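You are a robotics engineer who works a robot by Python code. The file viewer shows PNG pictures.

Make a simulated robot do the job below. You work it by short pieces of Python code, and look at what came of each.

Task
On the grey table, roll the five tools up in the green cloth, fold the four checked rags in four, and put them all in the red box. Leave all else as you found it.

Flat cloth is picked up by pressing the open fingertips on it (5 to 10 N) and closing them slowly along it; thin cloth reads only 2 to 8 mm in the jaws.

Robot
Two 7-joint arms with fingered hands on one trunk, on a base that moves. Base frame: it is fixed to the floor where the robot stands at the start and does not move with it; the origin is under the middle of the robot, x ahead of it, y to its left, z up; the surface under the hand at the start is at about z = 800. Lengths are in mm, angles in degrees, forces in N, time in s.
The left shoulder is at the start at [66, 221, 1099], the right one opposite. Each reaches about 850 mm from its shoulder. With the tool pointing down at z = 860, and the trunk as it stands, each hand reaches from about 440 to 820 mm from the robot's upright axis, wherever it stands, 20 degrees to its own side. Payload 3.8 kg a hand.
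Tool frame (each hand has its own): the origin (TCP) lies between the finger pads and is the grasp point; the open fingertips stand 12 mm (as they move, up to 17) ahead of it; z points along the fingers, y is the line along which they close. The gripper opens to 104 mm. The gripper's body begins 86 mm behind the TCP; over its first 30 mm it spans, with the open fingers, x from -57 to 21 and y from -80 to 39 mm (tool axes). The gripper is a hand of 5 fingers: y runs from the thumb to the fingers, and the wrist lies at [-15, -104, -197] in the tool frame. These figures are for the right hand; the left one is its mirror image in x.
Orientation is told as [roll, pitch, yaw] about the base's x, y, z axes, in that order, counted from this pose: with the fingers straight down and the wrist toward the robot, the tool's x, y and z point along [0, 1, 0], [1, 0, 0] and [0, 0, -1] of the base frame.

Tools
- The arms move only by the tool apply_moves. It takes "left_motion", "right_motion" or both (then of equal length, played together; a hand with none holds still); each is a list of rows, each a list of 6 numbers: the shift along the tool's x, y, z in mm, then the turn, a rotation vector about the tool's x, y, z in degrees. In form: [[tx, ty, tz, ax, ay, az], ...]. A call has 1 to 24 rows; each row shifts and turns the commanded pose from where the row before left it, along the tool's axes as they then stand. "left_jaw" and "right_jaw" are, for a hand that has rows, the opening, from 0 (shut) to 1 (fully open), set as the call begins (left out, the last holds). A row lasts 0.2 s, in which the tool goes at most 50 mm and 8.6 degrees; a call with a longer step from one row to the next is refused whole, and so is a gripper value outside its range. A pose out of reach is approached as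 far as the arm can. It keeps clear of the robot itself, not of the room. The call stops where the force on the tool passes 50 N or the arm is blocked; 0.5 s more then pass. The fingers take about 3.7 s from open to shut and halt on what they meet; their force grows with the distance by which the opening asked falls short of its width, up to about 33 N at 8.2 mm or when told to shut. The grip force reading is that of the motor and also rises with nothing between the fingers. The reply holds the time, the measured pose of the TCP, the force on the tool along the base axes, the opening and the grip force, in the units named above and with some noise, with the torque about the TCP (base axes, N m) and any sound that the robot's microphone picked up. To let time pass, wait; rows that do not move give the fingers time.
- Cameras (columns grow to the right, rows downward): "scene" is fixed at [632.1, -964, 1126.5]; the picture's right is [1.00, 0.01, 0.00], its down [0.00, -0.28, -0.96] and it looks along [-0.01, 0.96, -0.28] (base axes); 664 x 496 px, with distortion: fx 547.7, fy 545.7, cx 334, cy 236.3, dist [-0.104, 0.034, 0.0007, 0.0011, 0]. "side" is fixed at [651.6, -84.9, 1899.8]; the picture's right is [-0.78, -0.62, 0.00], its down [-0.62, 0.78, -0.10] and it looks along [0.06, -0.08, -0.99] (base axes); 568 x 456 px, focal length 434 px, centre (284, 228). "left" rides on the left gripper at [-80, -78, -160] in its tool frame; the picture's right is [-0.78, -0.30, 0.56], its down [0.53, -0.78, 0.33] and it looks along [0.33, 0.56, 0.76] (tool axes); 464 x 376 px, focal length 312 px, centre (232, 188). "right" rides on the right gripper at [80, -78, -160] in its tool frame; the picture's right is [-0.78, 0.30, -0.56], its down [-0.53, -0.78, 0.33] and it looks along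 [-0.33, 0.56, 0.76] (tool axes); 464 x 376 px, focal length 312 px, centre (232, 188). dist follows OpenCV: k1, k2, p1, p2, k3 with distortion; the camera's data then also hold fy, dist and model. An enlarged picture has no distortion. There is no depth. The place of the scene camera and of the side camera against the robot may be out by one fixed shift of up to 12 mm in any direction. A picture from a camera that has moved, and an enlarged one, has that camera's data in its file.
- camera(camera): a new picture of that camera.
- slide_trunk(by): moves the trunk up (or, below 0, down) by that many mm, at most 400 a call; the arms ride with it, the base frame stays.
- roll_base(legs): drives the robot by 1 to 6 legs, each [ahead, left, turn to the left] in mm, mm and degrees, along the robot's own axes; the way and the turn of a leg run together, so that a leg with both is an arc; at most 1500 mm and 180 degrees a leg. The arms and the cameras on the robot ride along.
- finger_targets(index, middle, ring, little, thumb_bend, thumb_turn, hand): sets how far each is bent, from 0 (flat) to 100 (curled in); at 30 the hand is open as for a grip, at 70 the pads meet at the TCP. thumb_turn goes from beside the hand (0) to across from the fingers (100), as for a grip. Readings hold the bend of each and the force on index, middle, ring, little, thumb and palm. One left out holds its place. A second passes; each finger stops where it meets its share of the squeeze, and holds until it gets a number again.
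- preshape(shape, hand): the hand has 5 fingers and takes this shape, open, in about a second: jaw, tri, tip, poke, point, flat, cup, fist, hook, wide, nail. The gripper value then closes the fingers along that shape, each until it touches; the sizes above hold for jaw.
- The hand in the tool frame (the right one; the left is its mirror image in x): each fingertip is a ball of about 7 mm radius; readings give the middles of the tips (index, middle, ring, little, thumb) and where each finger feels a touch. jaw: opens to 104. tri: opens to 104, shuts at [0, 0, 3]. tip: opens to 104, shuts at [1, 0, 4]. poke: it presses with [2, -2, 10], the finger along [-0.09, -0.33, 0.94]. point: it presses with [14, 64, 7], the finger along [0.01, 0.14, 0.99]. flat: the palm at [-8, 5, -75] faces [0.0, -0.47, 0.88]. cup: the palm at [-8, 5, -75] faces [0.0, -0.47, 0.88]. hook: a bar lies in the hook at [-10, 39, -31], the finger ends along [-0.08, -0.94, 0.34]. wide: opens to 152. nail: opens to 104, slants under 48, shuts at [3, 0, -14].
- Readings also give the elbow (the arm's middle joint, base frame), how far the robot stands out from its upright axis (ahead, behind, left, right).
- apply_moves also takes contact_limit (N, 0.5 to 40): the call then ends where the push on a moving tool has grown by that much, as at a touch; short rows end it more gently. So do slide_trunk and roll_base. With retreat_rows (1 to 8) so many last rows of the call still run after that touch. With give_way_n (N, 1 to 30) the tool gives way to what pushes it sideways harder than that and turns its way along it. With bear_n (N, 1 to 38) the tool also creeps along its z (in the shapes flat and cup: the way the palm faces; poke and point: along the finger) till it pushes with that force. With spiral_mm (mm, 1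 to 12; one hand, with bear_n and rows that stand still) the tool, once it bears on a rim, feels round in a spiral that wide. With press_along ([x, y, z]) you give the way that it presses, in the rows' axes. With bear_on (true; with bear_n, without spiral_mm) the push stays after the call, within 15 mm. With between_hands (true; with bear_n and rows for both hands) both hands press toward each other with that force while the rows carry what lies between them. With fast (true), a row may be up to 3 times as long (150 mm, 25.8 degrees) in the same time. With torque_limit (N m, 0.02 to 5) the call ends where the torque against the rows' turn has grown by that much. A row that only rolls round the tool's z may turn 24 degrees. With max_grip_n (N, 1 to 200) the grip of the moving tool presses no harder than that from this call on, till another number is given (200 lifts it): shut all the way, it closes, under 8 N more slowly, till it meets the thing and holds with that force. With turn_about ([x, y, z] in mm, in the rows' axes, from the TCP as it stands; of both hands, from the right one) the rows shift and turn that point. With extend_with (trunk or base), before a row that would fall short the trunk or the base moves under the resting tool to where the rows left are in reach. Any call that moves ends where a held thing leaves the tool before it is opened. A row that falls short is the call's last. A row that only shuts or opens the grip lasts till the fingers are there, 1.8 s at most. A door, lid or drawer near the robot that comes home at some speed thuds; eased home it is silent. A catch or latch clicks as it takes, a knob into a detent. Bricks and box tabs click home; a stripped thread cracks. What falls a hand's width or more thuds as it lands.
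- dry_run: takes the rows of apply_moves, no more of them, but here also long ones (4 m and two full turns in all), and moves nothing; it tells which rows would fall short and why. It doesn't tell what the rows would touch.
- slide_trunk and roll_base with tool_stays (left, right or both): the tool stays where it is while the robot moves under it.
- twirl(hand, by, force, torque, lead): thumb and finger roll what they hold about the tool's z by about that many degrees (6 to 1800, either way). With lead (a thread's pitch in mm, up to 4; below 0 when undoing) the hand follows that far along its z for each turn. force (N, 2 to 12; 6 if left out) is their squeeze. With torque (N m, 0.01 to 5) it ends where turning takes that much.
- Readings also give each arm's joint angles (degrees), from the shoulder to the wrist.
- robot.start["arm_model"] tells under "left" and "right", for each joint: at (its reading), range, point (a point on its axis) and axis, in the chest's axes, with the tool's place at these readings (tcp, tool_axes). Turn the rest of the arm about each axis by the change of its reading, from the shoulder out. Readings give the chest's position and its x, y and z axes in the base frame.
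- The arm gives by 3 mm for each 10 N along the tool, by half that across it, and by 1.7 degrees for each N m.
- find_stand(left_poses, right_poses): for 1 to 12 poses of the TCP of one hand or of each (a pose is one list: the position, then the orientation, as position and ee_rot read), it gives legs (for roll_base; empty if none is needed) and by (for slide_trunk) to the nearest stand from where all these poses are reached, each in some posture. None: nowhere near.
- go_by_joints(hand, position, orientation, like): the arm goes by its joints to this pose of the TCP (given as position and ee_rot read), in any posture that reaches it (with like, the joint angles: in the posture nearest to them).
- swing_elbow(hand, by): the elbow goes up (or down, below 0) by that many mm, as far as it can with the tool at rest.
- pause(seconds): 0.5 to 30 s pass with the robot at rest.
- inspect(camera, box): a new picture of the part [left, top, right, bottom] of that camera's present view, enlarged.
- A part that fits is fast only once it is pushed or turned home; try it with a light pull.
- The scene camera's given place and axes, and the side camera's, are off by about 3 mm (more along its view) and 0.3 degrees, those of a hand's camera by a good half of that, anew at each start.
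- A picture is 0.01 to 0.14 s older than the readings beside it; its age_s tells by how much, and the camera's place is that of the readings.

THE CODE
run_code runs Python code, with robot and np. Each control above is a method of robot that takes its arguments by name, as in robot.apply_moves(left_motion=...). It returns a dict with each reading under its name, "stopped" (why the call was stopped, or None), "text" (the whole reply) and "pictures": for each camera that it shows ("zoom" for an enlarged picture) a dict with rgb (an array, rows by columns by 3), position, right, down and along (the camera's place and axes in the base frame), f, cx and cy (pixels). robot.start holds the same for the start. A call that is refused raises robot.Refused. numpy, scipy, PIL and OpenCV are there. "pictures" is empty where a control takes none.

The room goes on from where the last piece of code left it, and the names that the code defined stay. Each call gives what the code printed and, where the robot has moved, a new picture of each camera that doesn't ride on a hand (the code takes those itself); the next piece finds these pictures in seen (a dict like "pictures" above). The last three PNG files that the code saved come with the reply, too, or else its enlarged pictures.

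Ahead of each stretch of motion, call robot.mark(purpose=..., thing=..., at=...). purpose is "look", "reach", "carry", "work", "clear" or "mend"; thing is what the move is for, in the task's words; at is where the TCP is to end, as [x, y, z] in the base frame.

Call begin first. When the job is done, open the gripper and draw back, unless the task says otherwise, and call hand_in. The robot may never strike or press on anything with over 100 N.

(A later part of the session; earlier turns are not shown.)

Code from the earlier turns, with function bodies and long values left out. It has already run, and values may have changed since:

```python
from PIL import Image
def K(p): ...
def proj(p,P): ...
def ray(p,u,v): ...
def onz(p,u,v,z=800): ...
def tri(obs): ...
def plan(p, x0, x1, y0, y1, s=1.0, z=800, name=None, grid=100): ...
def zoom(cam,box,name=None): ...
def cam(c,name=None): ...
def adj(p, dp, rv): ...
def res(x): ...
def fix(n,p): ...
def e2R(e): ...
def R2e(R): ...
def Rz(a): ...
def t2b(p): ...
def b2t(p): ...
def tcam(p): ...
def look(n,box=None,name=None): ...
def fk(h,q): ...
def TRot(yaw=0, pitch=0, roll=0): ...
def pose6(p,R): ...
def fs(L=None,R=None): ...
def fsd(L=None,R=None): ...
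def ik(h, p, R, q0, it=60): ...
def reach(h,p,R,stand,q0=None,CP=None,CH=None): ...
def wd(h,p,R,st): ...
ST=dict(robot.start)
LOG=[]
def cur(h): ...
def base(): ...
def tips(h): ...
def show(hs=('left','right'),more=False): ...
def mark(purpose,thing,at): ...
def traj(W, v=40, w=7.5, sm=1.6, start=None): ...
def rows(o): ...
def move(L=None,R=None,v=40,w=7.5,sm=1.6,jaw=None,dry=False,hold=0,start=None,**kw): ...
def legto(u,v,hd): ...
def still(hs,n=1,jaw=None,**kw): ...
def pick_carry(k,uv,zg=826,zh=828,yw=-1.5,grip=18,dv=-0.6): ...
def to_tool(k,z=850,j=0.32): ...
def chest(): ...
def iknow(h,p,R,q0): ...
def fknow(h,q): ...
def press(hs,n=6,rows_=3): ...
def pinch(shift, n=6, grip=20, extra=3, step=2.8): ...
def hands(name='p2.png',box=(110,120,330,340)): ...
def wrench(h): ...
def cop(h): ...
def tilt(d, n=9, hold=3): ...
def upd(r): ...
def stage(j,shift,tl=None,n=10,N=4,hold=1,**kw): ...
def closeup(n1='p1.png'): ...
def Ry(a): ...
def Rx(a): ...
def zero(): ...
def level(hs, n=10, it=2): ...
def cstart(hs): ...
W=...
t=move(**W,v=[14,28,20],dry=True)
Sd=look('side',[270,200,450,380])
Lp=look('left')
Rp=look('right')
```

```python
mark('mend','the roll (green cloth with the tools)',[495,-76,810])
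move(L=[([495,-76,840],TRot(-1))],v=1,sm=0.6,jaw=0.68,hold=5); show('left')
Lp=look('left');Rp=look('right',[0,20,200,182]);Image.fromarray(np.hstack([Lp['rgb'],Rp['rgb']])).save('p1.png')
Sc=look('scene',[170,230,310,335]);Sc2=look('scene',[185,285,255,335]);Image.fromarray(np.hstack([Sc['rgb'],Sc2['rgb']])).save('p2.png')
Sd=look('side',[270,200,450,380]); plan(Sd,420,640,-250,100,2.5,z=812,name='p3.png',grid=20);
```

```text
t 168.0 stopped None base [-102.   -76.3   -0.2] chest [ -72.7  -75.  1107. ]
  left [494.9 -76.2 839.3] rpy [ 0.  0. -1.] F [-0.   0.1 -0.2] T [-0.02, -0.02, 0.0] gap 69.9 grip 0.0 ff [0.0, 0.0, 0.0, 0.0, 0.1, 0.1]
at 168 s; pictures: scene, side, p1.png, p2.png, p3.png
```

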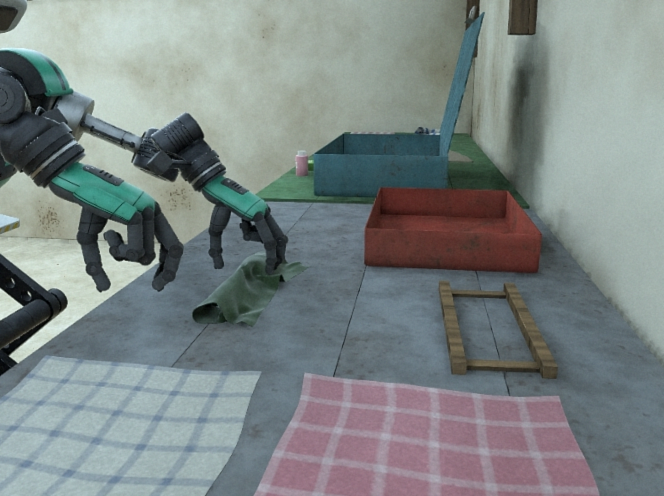

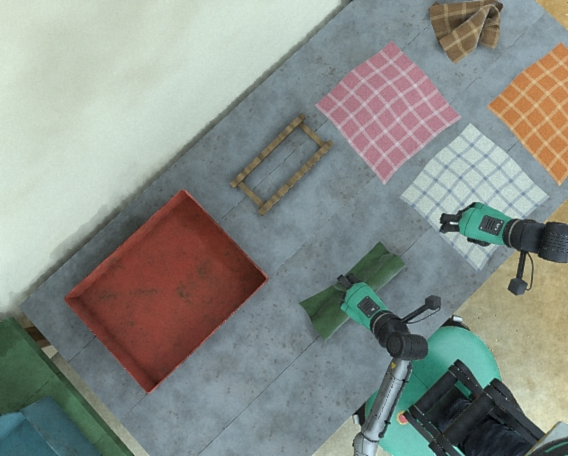

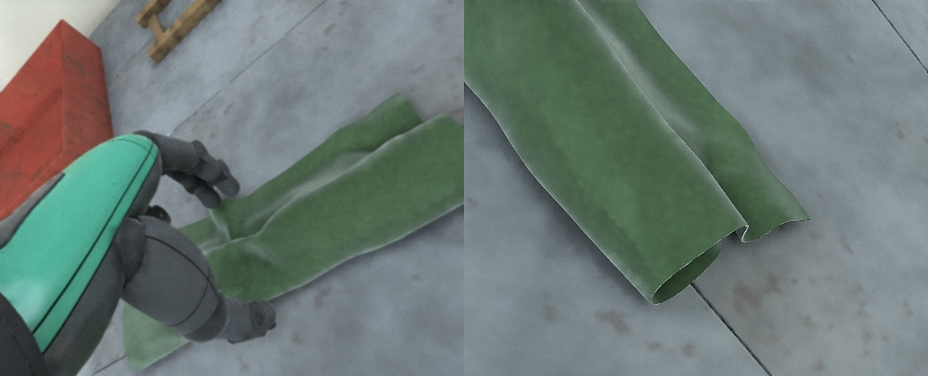

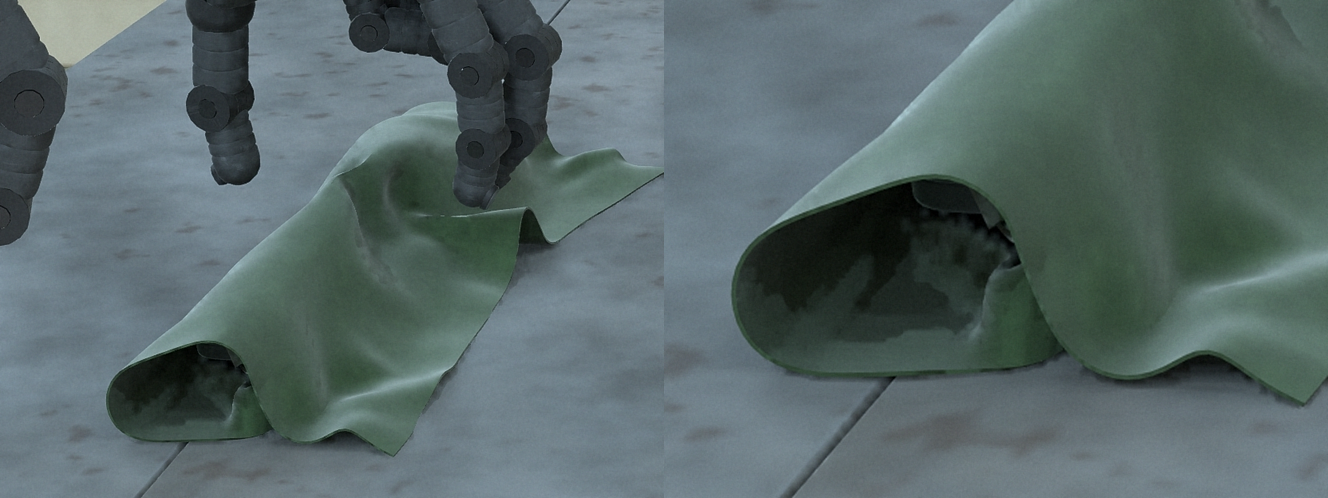

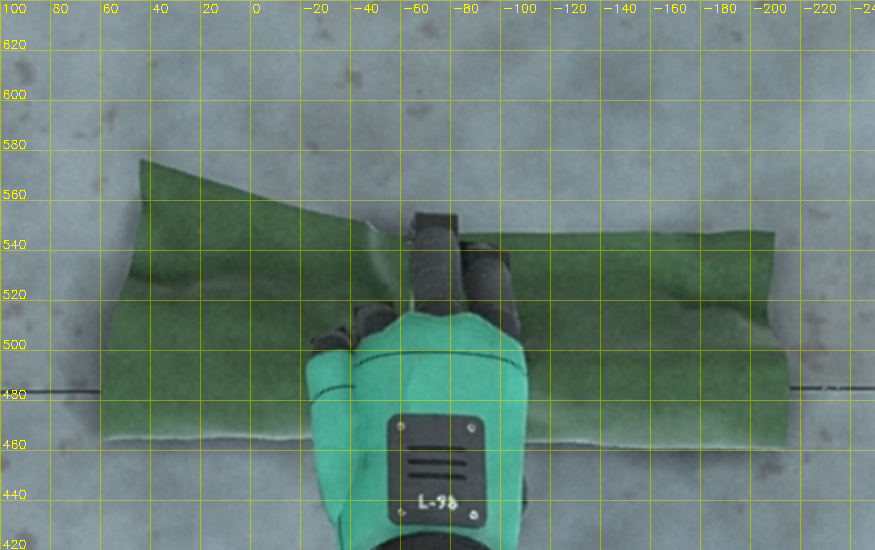

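```python
move(L=[([492,-76,813],TRot(-2,-0.5))],v=9); show('left'); zero()
press(['left'],11,3); show('left'); print(cop('left'),ST.get('left_touch'))
stage(0.36,{'left':[7,0,0]},n=12,N=6,hold=0,max_grip_n=25)
Sc0=look('scene',[170,230,310,335]); Lp=look('left')
Image.fromarray(Sc0['rgb']).save('p2.png');Image.fromarray(Lp['rgb']).save('p1.png')
```

```text
t 169.4 stopped None base [-102.   -76.3   -0.2] chest [ -73.   -75.  1107.5]
  left [491.8 -76.1 813.6] rpy [ 0.   0.6 -2. ] F [-0.3  0.4  0.1] T [-0.06, -0.03, -0.02] gap 69.9 grip 0.0 ff [0.1, 0.0, 0.1, 0.1, 0.0, 0.0]
t 170.3 stopped None base [-102.   -76.2   -0.2] chest [ -74.4  -74.9 1107.6]
  left [491.7 -76.4 809.3] rpy [ 0.  -0.1 -1.9] F [-0.1 -0.1 10.8] T [-0.04, -0.33, -0.02] gap 69.7 grip 0.1 ff [0.1, 0.0, 0.1, 0.1, 1.4, 0.0]
(np.float64(10.7), array([ 2., 28.])) [None, None, None, None, [-3.7, -48.5, 11.3]]
t 172.3 stopped None base [-102.   -76.3   -0.2] chest [ -74.5  -75.  1107.4]
  left [498.7 -77.1 809.7] rpy [ 0.   0.1 -2. ] F [-1.3  0.2 13.6] T [-0.11, -0.12, 0.03] gap 37.8 grip 4.2 ff [0.1, 0.0, 0.0, 0.0, 4.5, 0.0]
left (np.float64(13.5), array([-4.,  7.])) [None, None, None, None, [-2.9, -29.4, 9.8]] [[-8.8, 24.4, 3.7], [8.8, 25.5, 2.7], [-0.7, -26.6, 2.4]]
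at 174 s; pictures: scene, side, p2.png, p1.png
```

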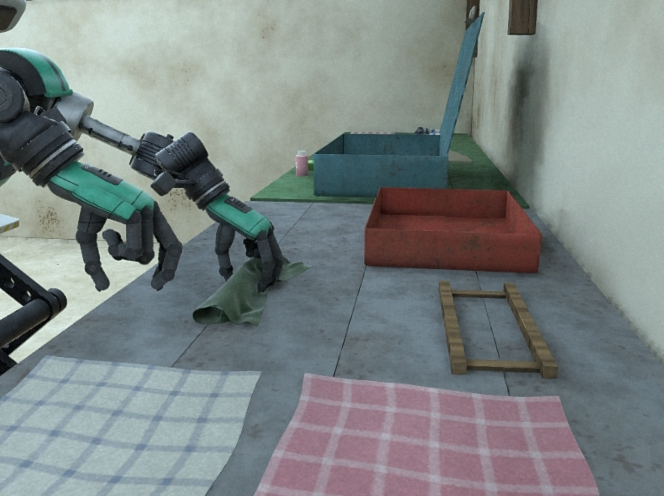

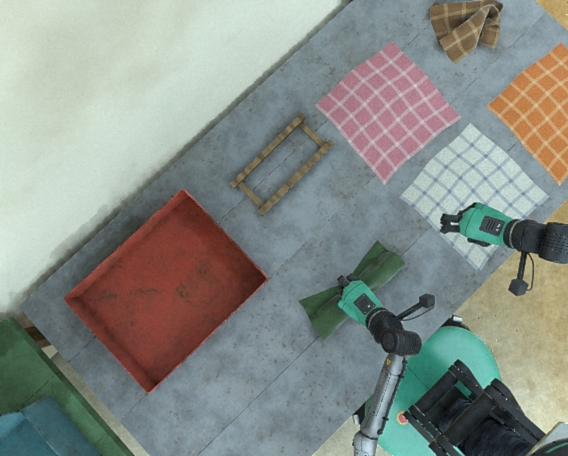

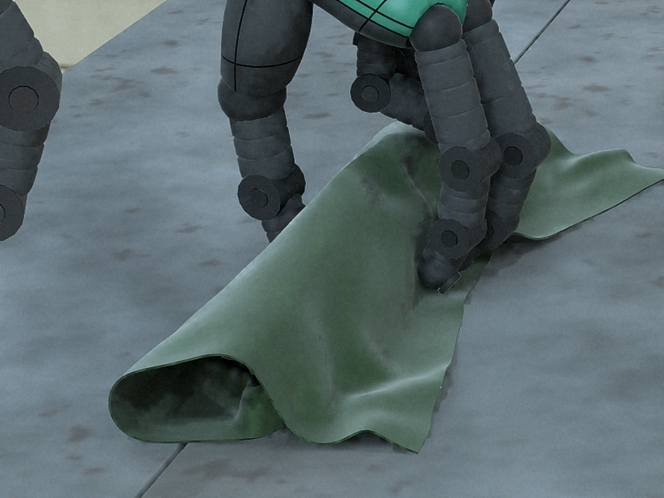

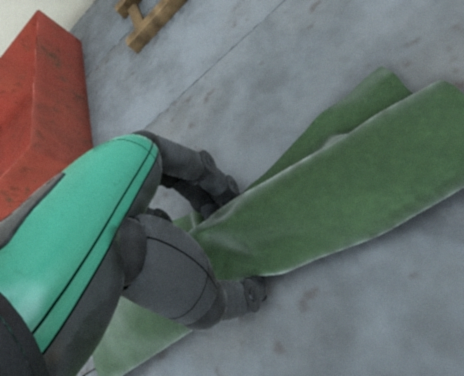

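```python
stage(0,{'left':[0,0,0]},n=13,N=4,hold=1,max_grip_n=20)
Sc0=look('scene',[170,230,310,335]); Lp=look('left')
Image.fromarray(Sc0['rgb']).save('p2.png');Image.fromarray(Lp['rgb']).save('p1.png')
```

```text
t 175.7 stopped None base [-102.   -76.3   -0.2] chest [ -74.6  -74.9 1107.4]
  left [499.1 -77.  809.8] rpy [-0.1  0.1 -2. ] F [-1.1  0.8 13.9] T [-0.11, -0.08, 0.03] gap 35.1 grip 19.8 ff [0.1, 0.0, 0.0, 0.0, 6.8, 0.0]
left (np.float64(13.8), array([-4.,  4.])) [None, None, None, None, [-1.4, -26.9, 7.6]] [[-8.7, 24.2, 4.2], [8.4, 23.7, 2.6], [-0.7, -26.6, 2.4]]
at 176 s; pictures: scene, side, p2.png, p1.png
```

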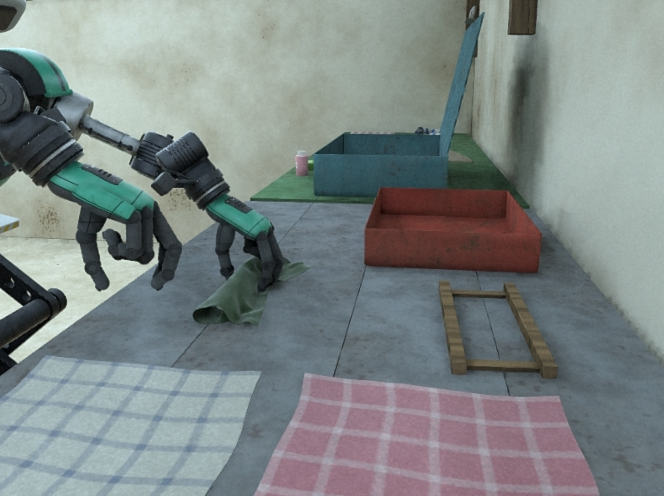

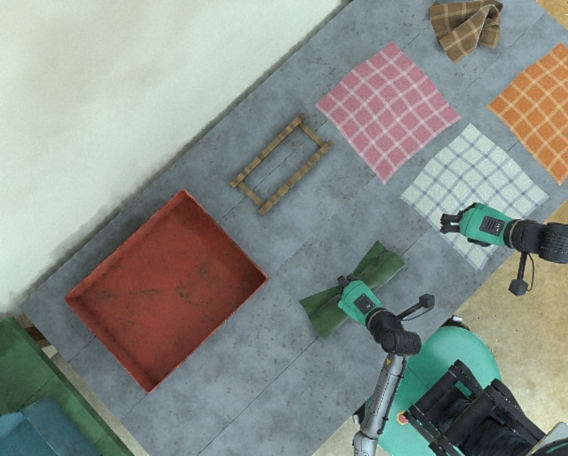

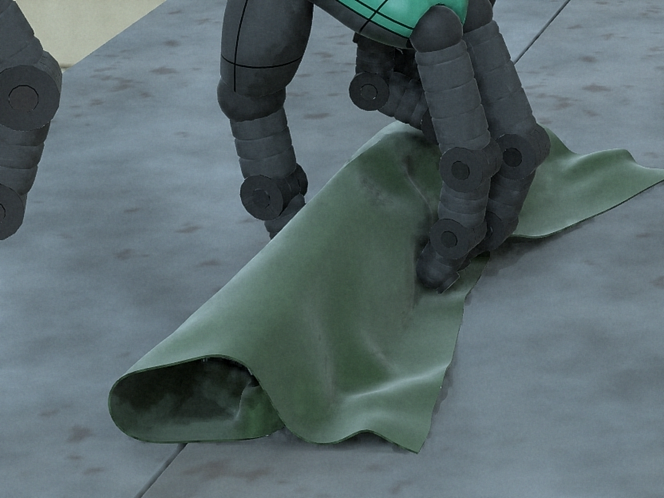

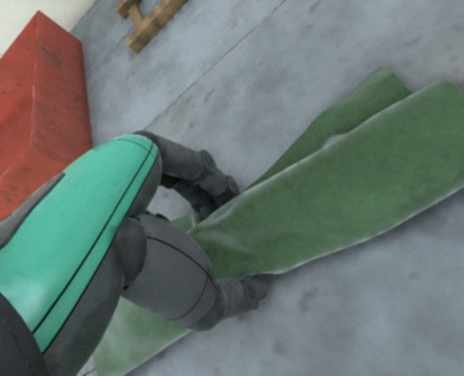

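```python
mark('work','roll the tools up in the green cloth (onto the tail)',[492,-77,850])
move(L=[([499,-77,828],TRot(-2))],v=5,start=cstart(['left']),hold=2); show('left',True); print(ST.get('left_touch'),ST.get('left_mean force'))
Lp=look('left');Rp=look('right');Image.fromarray(np.hstack([Lp['rgb'],Rp['rgb']])).save('p1.png')
Sc=look('scene',[170,230,310,335],name='p2.png')
```

```text
t 178.0 stopped None base [-102.   -76.3   -0.2] chest [ -72.8  -75.3 1107.3]
  left [498.9 -76.4 829.9] rpy [ 0.3  0.7 -2. ] F [0.1 0.2 0. ] T [-0.03, 0.01, -0.02] gap 19.8 grip 9.0 ff [0.0, 0.0, 0.0, 0.0, 0.1, 0.0]
    tips [[-8.0, 11.9, 3.2], [9.1, 14.1, 2.0], [25.1, -6.1, -60.1], [38.0, -6.8, -65.5], [-0.9, -10.1, 0.7]] q [71.8, 18.6, -65.1, 89.7, 30.3, -83.7, 57.9] elbow [221.7 213.9 969.9]
None [0.15, 0.07, -0.4]
at 180 s; pictures: scene, side, p1.png, p2.png
```

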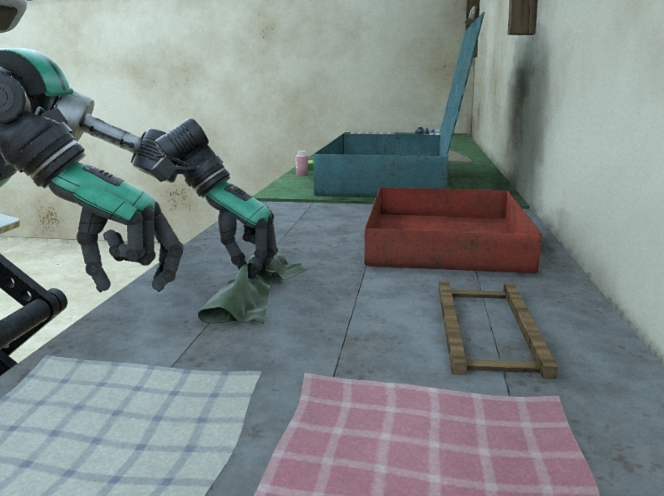

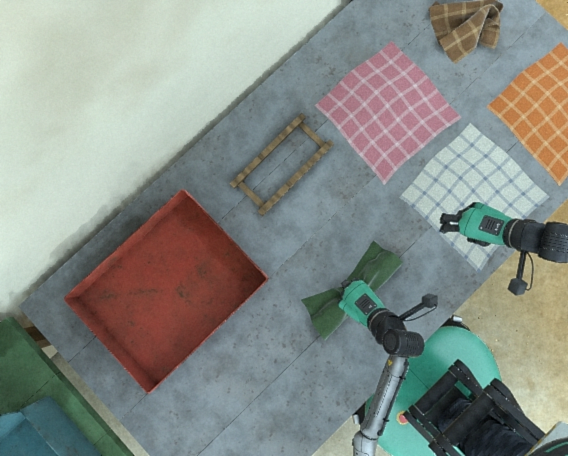

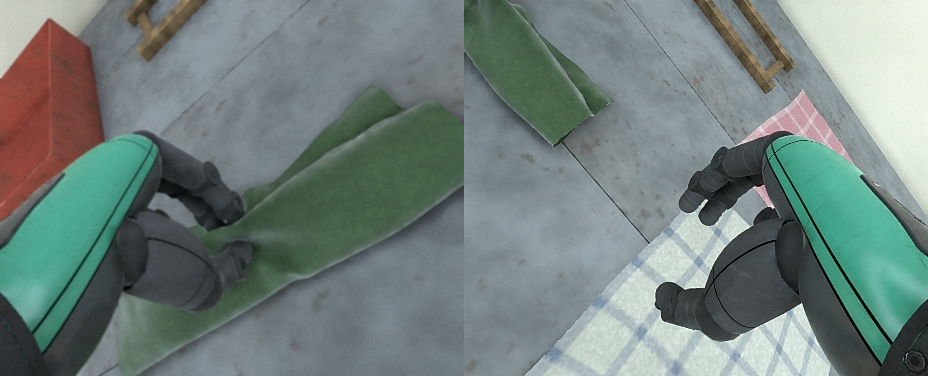

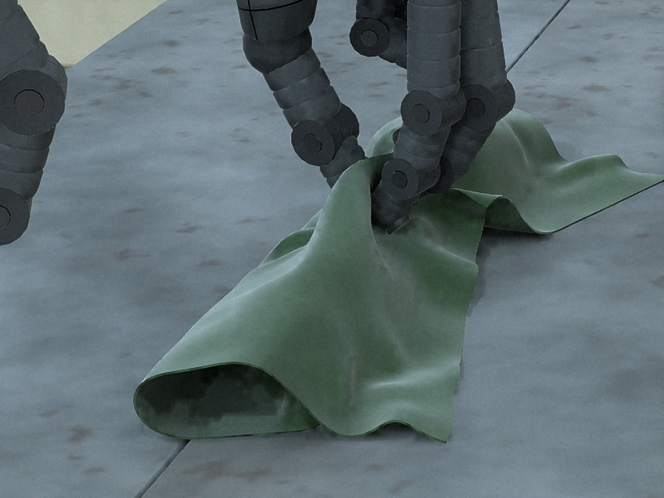

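```python
r=robot.camera(camera='left'); print(r['text'][:1500])
Sd=look('side',[285,225,425,350]); plan(Sd,420,620,-250,100,3,z=812,name='p3.png',grid=20);
Rp=look('right',[0,0,180,160],name='p1.png')
Sc=look('scene',[190,255,300,335],name='p2.png')
```

```text
taken
at 183 s; pictures: p3.png, p1.png, p2.png
```

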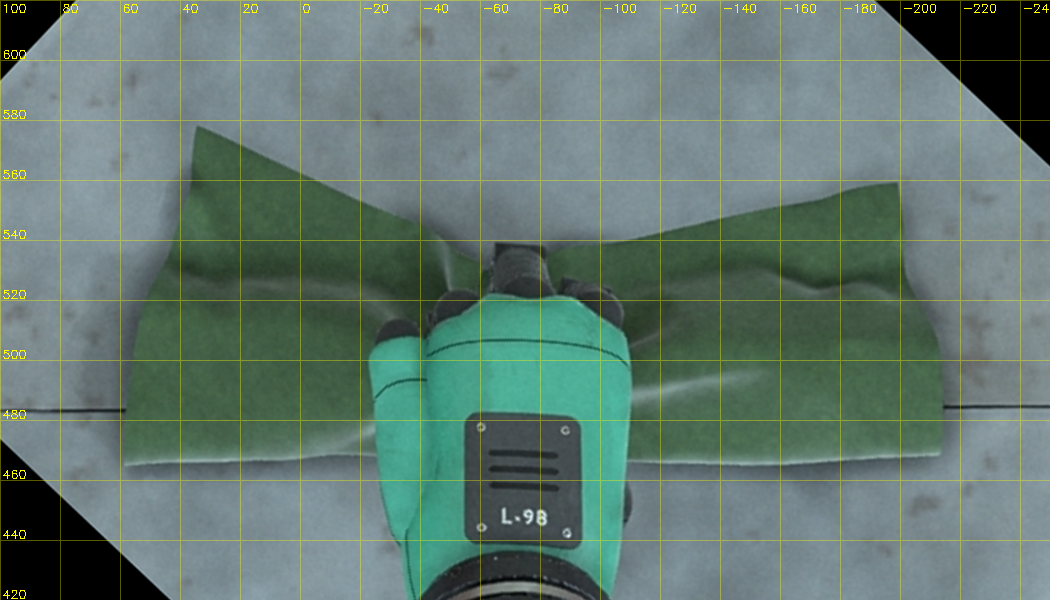

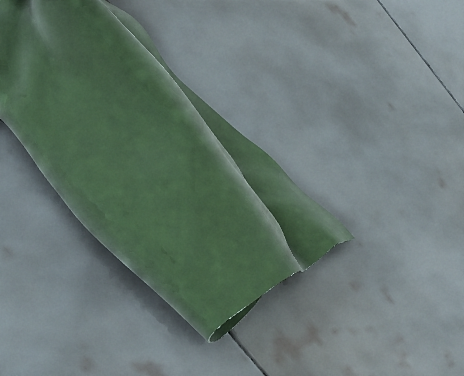

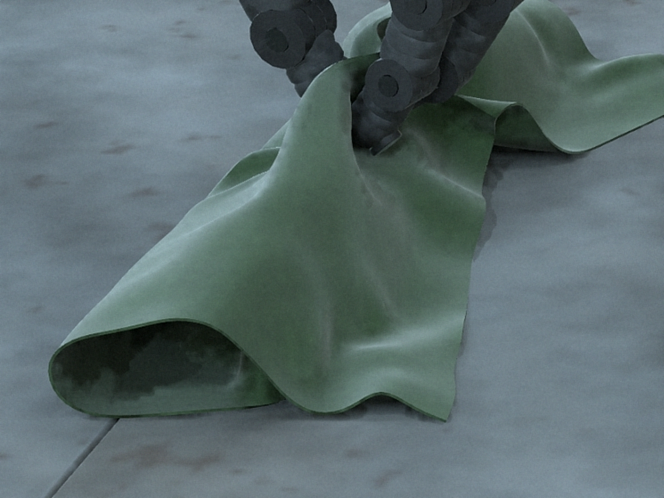

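```python
r=upd(robot.pause(seconds=0.5)); show('left',True); print(ST.get('left_touch'),ST.get('left_mean force'),ST['left_bend'])
print(LOG[-2]['text'][:900])
Lp=look('left',[150,150,330,320],name='p1.png')
```

```text
t 183.4 stopped None base [-102.   -76.3   -0.2] chest [ -72.8  -75.3 1107.3]
  left [498.9 -76.3 829.7] rpy [ 0.3  0.7 -1.9] F [-0.3 -0.   0.6] T [-0.01, -0.03, 0.0] gap 5.5 grip 20.0 ff [0.0, 0.0, 0.0, 0.1, 0.1, 0.1]
    tips [[-7.3, 8.4, 3.8], [9.6, 7.0, 2.2], [24.8, -4.9, -64.8], [37.5, -6.4, -70.0], [-1.0, -4.0, 1.0]] q [71.8, 18.6, -65.1, 89.7, 30.3, -83.7, 57.9] elbow [220.9 213.7 970. ]
None [-0.1, 0.18, 0.53] [69.0, 71.0, 100.0, 100.0, 69.0, 100.0]
t: 178.0
left_position: [482.9, -146.8, 829.9]
left_ee_rot: [0.3, 0.7, -10.2]
left_contact_force: [0.1, 0.2, 0.0]
left_mean force: [0.15, 0.07, -0.4]
left_torque: [-0.03, 0.01, -0.02]
left_finger_gap: 19.8
left_gripper_force: 9.0
left_shape: tri
left_bend: [67.0, 66.0, 98.0, 99.0, 63.0, 100.0]
left_finger forces: [0.0, 0.0, 0.0, 0.0, 0.1, 0.0]
left_fingertips: [[-8.0, 11.9, 3.2], [9.1, 14.1, 2.0], [25.1, -6.1, -60.1], [38.0, -6.8, -65.5], [-0.9, -10.1, 0.7]]
left_joint angles: [71.8, 18.6, -65.1, 89.7, 30.3, -83.7, 57.9]
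left_elbow: [249.9, 180.1, 969.9]
right_position: [396.7, -395.6, 910.6]
right_ee_rot: [-0.2, -0.3, 11.8]
right_contact_force: [-0.5, 0.5, 0.4]
right_mean force: [-0.6, 0.37, 0.28]
right_torque: [-0.07, -0.02, -0.05]
right_finger_gap: 45.2
right_gripper_force: 0.1
right_shape: tri
right_bend: [53.0, 52.0, 95.0, 96.0, 53.0, 100.0]
right_finger forces: [0.1, 0.1, 0.0, 0.0,
at 184 s; pictures: scene, side, p1.png
```

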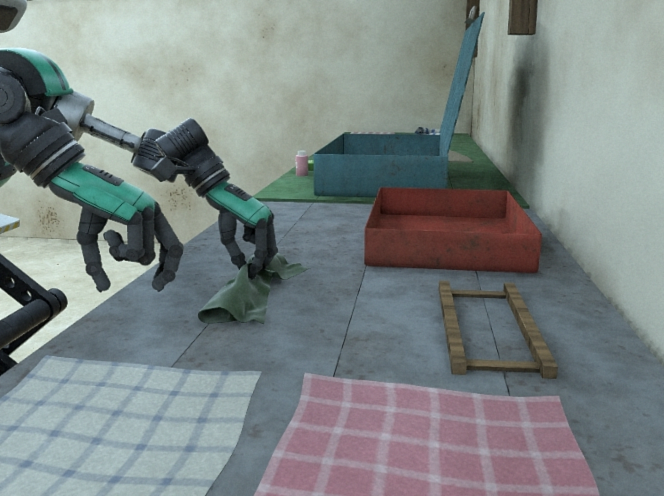

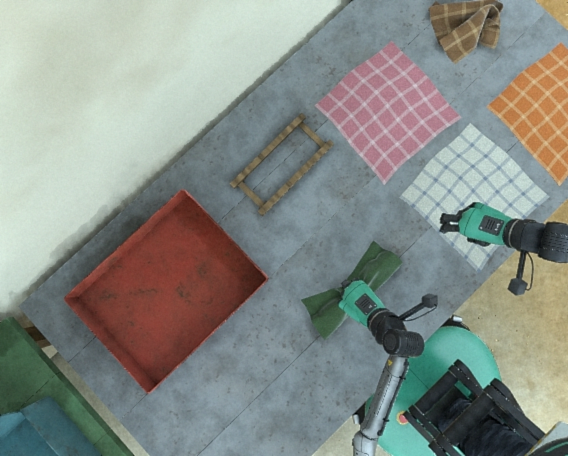

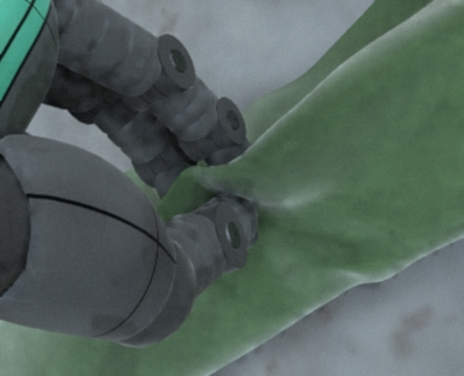

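```python
mark('mend','the roll (draw the outer turn tight)',[510,-180,828])
still('left',1,jaw=0.4)
RL=TRot(-20,-22);RR_=TRot(20,-22)
def tcp_for(ball,R,y): return np.array(ball,float)-R@[0,y,3.5]
pL=tcp_for([547,8,806.5+9],RL,42); pR=tcp_for([542,-163,810.5+9],RR_,42); print(pL,pR)
W=dict(L=[([500,-70,862],TRot(-4,-3)),(pL+[-4,0,35],RL),(pL,RL)],R=[([480,-270,895],TRot(20,-5)),(pR+[-4,-4,35],RR_),(pR,RR_)])
t=move(**W,v=[24,28,14],dry=True)
if 'short' not in t: move(**W,v=[24,28,14],jaw=0.68); show()
print(tips('left')[[0,1,4]],tips('right')[[0,1,4]])
Lp=look('left');Rp=look('right');Image.fromarray(np.hstack([Lp['rgb'],Rp['rgb']])).save('p1.png')
Sc=look('scene',[170,230,320,342],name='p2.png')
Image.fromarray(np.hstack([plan(Lp,440,620,-75,100,3,z=803,grid=20),plan(Rp,440,620,-250,-75,3,z=805,grid=20)])).save('p3.png')
```

```text
[511.6  20.9 834.5] [ 506.6 -175.9  838.5]
11 rows: ['every row is in reach']
t 188.3 stopped None base [-102.   -76.3   -0.2] chest [ -72.9  -75.2 1107.8]
  left [511.6  20.7 834.8] rpy [  0.1  21.8 -20. ] F [ 0.5 -0.1  0.3] T [0.01, 0.09, -0.01] gap 72.8 grip 0.0 ff [0.1, 0.1, 0.0, 0.1, 0.1, 0.0]
  right [ 506.2 -175.8  838.4] rpy [-0.1 22.1 20.1] F [-0.5  0.2 -0.1] T [-0.03, -0.07, -0.01] gap 69.0 grip 0.1 ff [0.0, 0.0, 0.0, 0.0, 0.1, 0.0]
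[[543.3  -0.5 815.8]
 [550.1  14.4 813.8]
 [473.   35.  848.2]] [[ 537.8 -153.9  820. ]
 [ 544.2 -171.9  819.7]
 [ 467.7 -189.7  852.3]]
at 188 s; pictures: scene, side, p1.png, p2.png, p3.png
```

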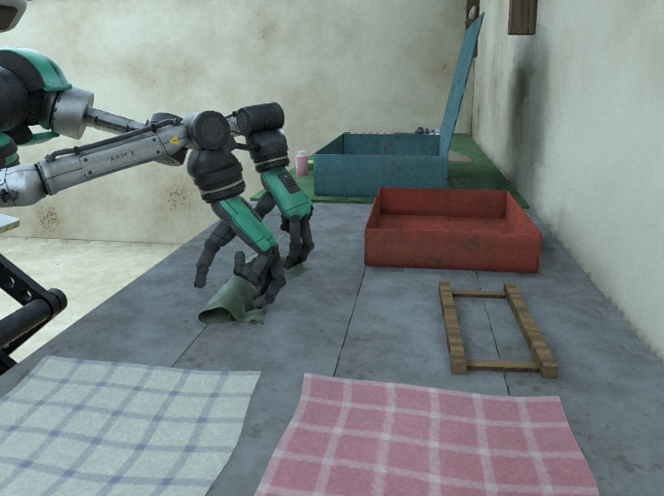

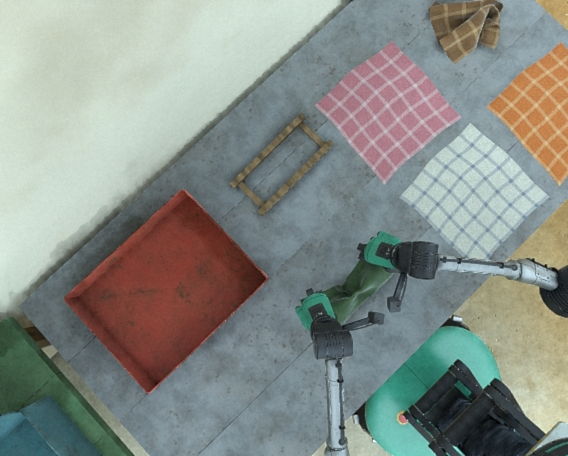

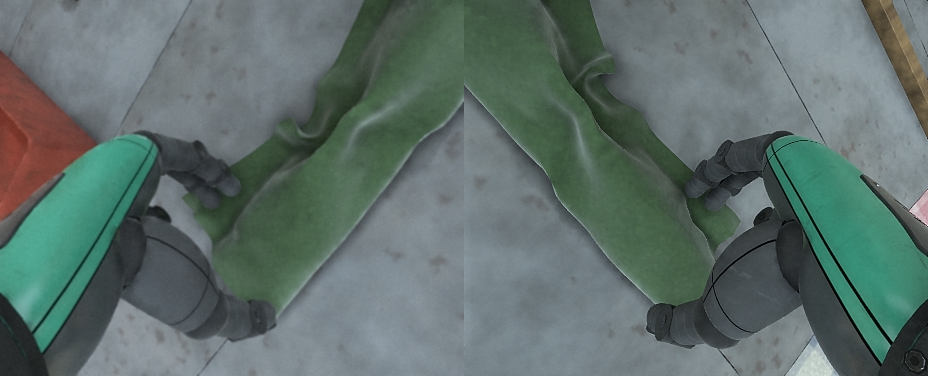

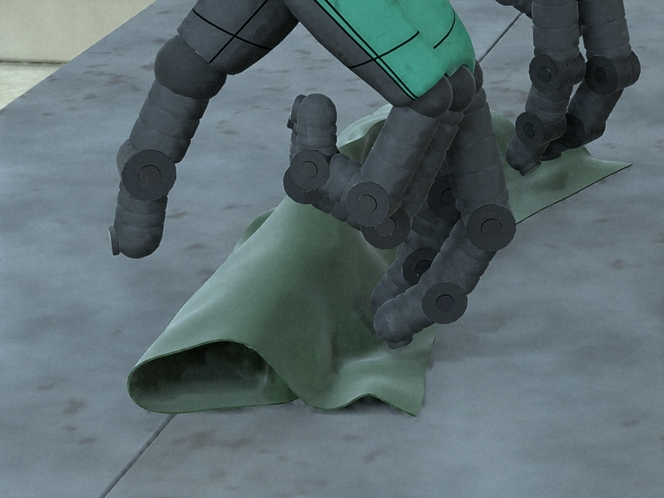

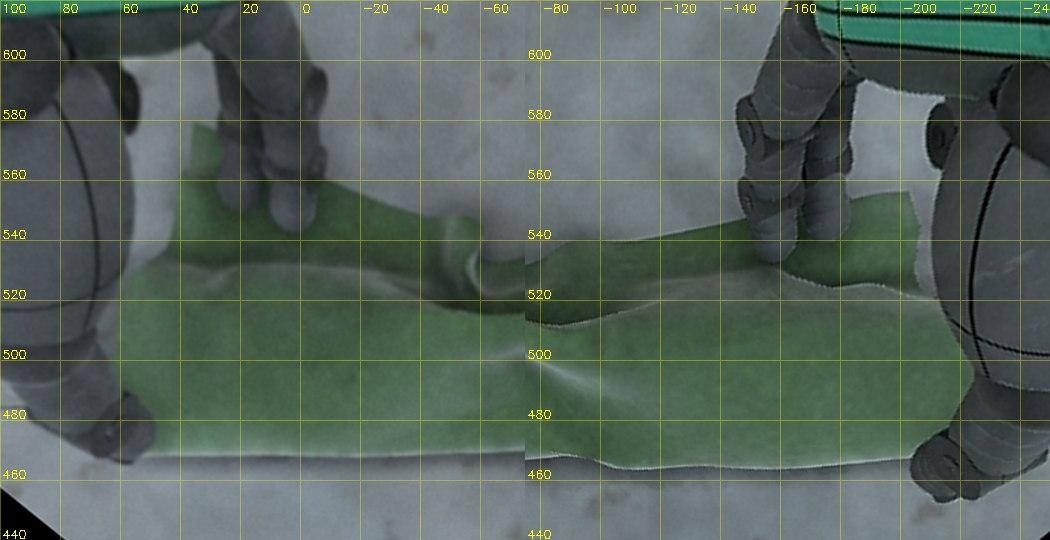

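```python
mark('work','the roll (draw the outer turn tight)',[535,-180,829])
zero()
def wipe(d,n=7,N=5,lead=0,hold=0):
    a={}
    for h,v in d.items():
        R=cur(h)[1]; s_=R.T@np.array(v,float)/N
        a[h+'_motion']=[[0]*6]*lead+[[float(s_[0]),float(s_[1]),float(s_[2]),0,0,0]]*N+[[0]*6]*hold
    pa=np.mean([cur(h)[1].T@[0,0,-1.] for h in d],0)
    r=upd(robot.apply_moves(**a,bear_n=n,press_along=[float(x) for x in pa]))
    if r['stopped']: print('STOPPED:',r['stopped'])
    show(list(d))
move(L=[(cur('left')[0]+[-2,0,-7.5],None)],R=[(cur('right')[0]+[-2,0,-7.5],None)],v=5,sm=0.8); show()
wipe({'left':[24,8,0],'right':[30,-6,0]},n=7,N=5,lead=3)
print(tips('left')[[0,1,4]],tips('right')[[0,1,4]])
def rollpics():
    Lp=look('left');Rp=look('right');Image.fromarray(np.hstack([Lp['rgb'],Rp['rgb']])).save('p1.png')
    Sc=look('scene',[170,230,320,342],name='p2.png')
    Image.fromarray(np.hstack([plan(Lp,440,640,-75,100,3,z=805,grid=20),plan(Rp,440,640,-250,-75,3,z=808,grid=20)])).save('p3.png')
rollpics()
```

```text
t 189.5 stopped None base [-102.   -76.3   -0.2] chest [ -72.8  -75.1 1107.8]
  left [509.7  20.2 826.4] rpy [  0.1  21.8 -19.9] F [ 0.7 -0.1  1. ] T [-0.02, 0.1, -0.02] gap 72.8 grip 0.1 ff [0.0, 0.0, 0.0, 0.0, 0.1, 0.1]
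  right [ 505.2 -175.9  830.9] rpy [-0.1 22.1 20.1] F [-0.6  0.5 -0.1] T [-0.07, -0.08, -0.01] gap 69.0 grip 0.1 ff [0.0, 0.0, 0.1, 0.0, 0.0, 0.0]
t 191.6 stopped None base [-102.   -76.3   -0.2] chest [ -75.   -74.9 1108.1]
  left [532.6  27.4 825.1] rpy [ -0.1  21.2 -20.1] F [-1.4  0.3  6.9] T [-0.13, -0.12, -0.03] gap 71.2 grip 0.1 ff [0.0, 0.0, 0.0, 0.0, 0.1, 0.0]
  right [ 533.4 -181.2  829.6] rpy [ 0.1 21.5 20.3] F [-2.2 -0.5  7.3] T [0.19, -0.32, 0.02] gap 69.9 grip 0.1 ff [0.1, 0.0, 0.1, 0.1, 0.0, 0.1]
[[565.4   6.9 806.3]
 [570.4  23.4 806.4]
 [494.   41.9 838.1]] [[ 566.6 -160.2  810.3]
 [ 571.5 -177.1  811.3]
 [ 493.5 -195.9  842.5]]
at 192 s; pictures: scene, side, p1.png, p2.png, p3.png
```

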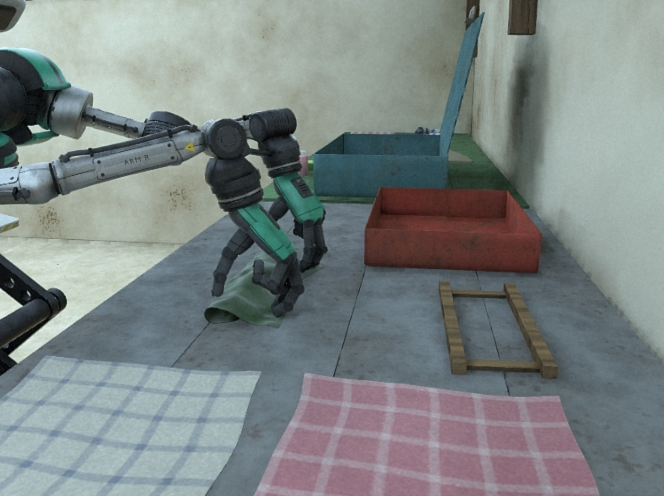

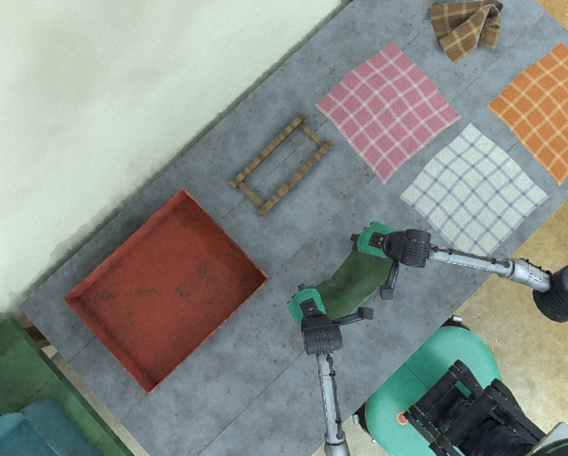

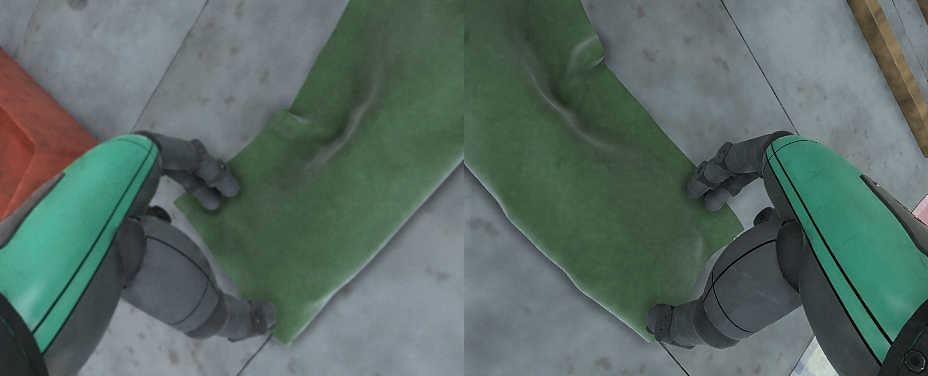

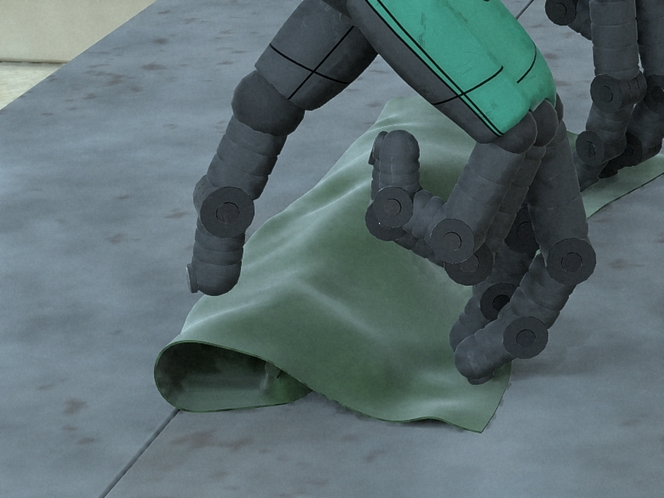

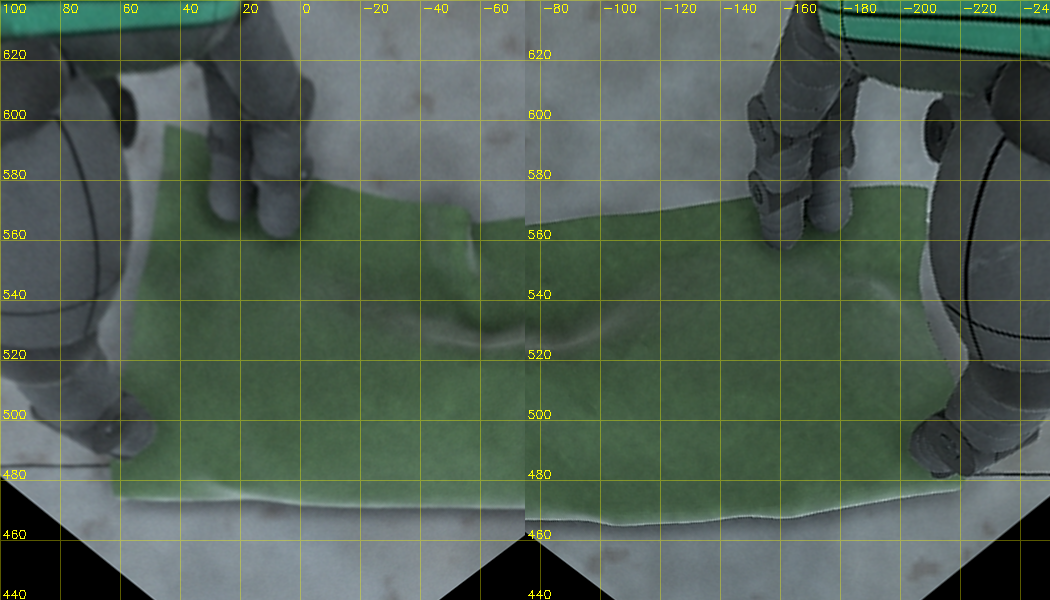

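```python
wipe({'left':[17,6,0],'right':[25,-4,0]},n=8,N=5)
print(tips('left')[[0,1,4]],tips('right')[[0,1,4]])
rollpics()
```

```text
t 193.3 stopped None base [-102.   -76.3   -0.2] chest [ -75.5  -75.  1108.1]
  left [549.9  33.3 825.8] rpy [ -0.2  21.1 -20.2] F [-1.5 -1.   8.3] T [-0.21, -0.14, -0.09] gap 74.1 grip 0.0 ff [0.5, 0.1, 0.0, 0.0, 0.0, 0.0]
  right [ 558.2 -184.8  829.2] rpy [ 0.2 21.4 20.4] F [-3.   0.5  7.8] T [0.13, -0.33, 0.04] gap 69.5 grip 0.1 ff [0.0, 0.0, 0.0, 0.0, 0.0, 0.0]
[[582.3  11.7 806.4]
 [589.9  26.6 805.9]
 [511.2  47.8 838.7]] [[ 590.4 -163.7  809.8]
 [ 596.3 -180.6  810.9]
 [ 518.3 -199.6  842. ]]
at 195 s; pictures: scene, side, p1.png, p2.png, p3.png
```

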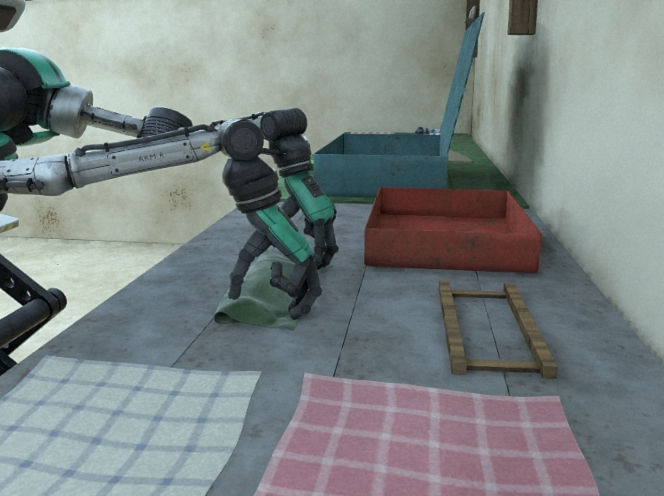

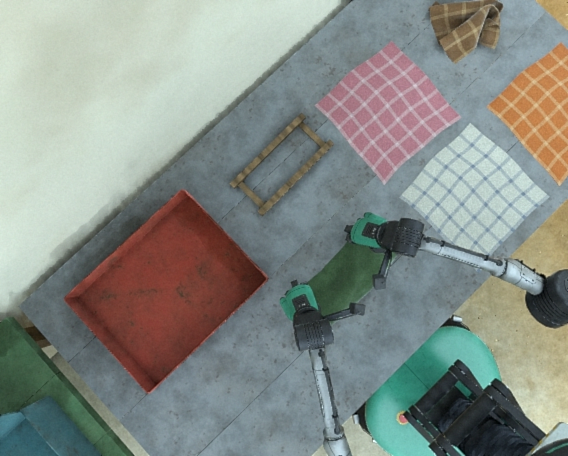

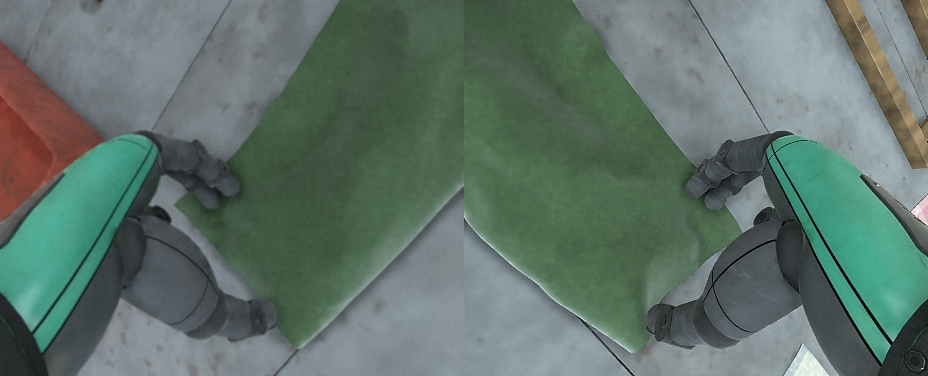

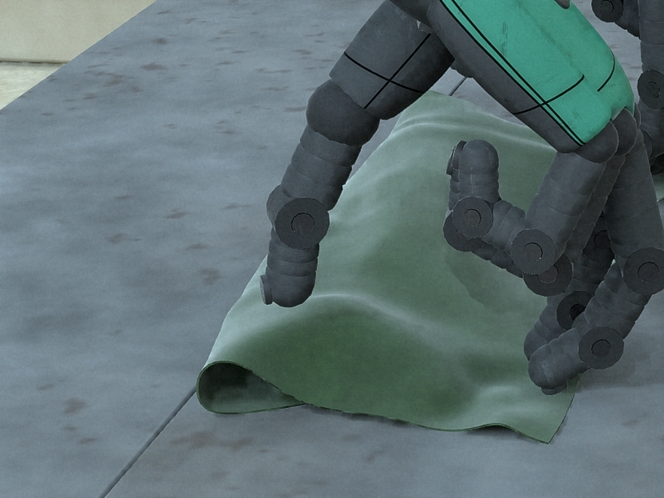

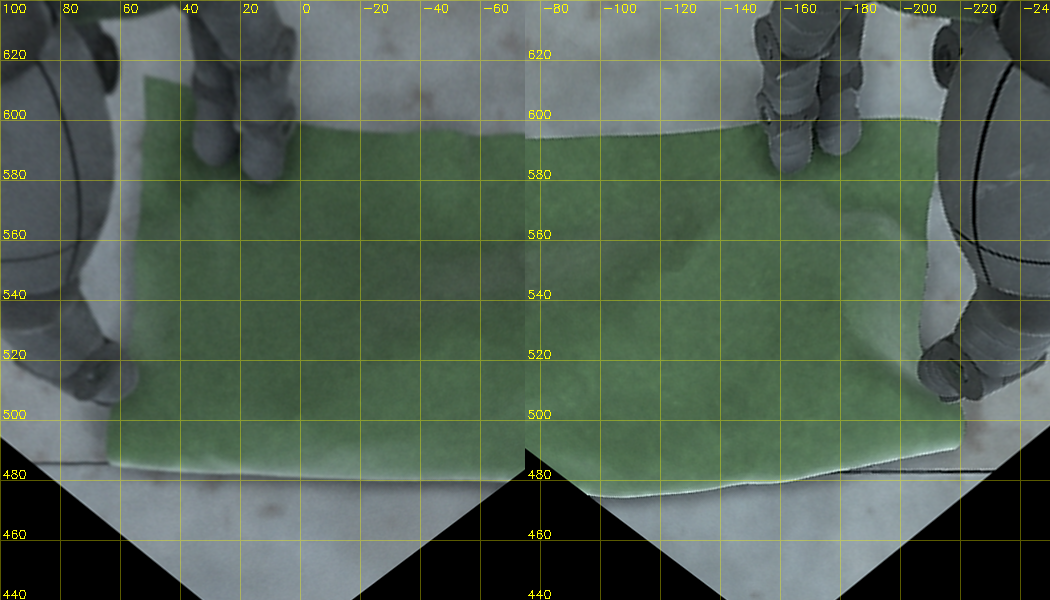

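```python
mark('reach','the roll (its two cloth ends)',[509,-197,814])
RL=TRot(-4,-0.8);RR_=TRot(4,0.2)
W=dict(L=[([548,34,842],TRot(-20,-20)),([520,42,852],TRot(-8,-5)),([509,44,842],RL)],R=[([556,-186,846],TRot(20,-20)),([522,-195,856],TRot(8,-5)),([509,-197,846],RR_)])
t=move(**W,v=[12,18,10],dry=True)
if 'short' not in t: move(**W,v=[12,18,10],jaw=0.64,start=cstart(['left','right'])); show()
print(tips('left')[[0,1,4]],tips('right')[[0,1,4]])
rollpics()
Sd=look('side',[285,225,425,350]); plan(Sd,440,640,-250,100,3,z=812,name='p1.png',grid=20);
```

```text
8 rows: ['every row is in reach']
t 197.0 stopped None base [-102.   -76.3   -0.2] chest [ -72.7  -75.  1107.9]
  left [510.   44.9 843.4] rpy [ 0.2  1.7 -3.7] F [-0.1  0.4  0.4] T [-0.05, 0.01, -0.02] gap 67.0 grip 0.0 ff [0.1, 0.0, 0.1, 0.1, 0.0, 0.0]
  right [ 510.6 -198.5  846.6] rpy [-0.3  0.5  3.5] F [-0.6  0.  -0.2] T [0.0, -0.09, -0.01] gap 65.7 grip 0.0 ff [0.0, 0.0, 0.0, 0.0, 0.1, 0.0]
[[549.6  33.1 838.4]
 [550.3  51.4 838.6]
 [469.4  46.6 841. ]] [[ 550.1 -187.6  842.5]
 [ 551.1 -205.7  842.6]
 [ 469.2 -200.8  844.2]]
at 197 s; pictures: scene, side, p2.png, p3.png, p1.png
```

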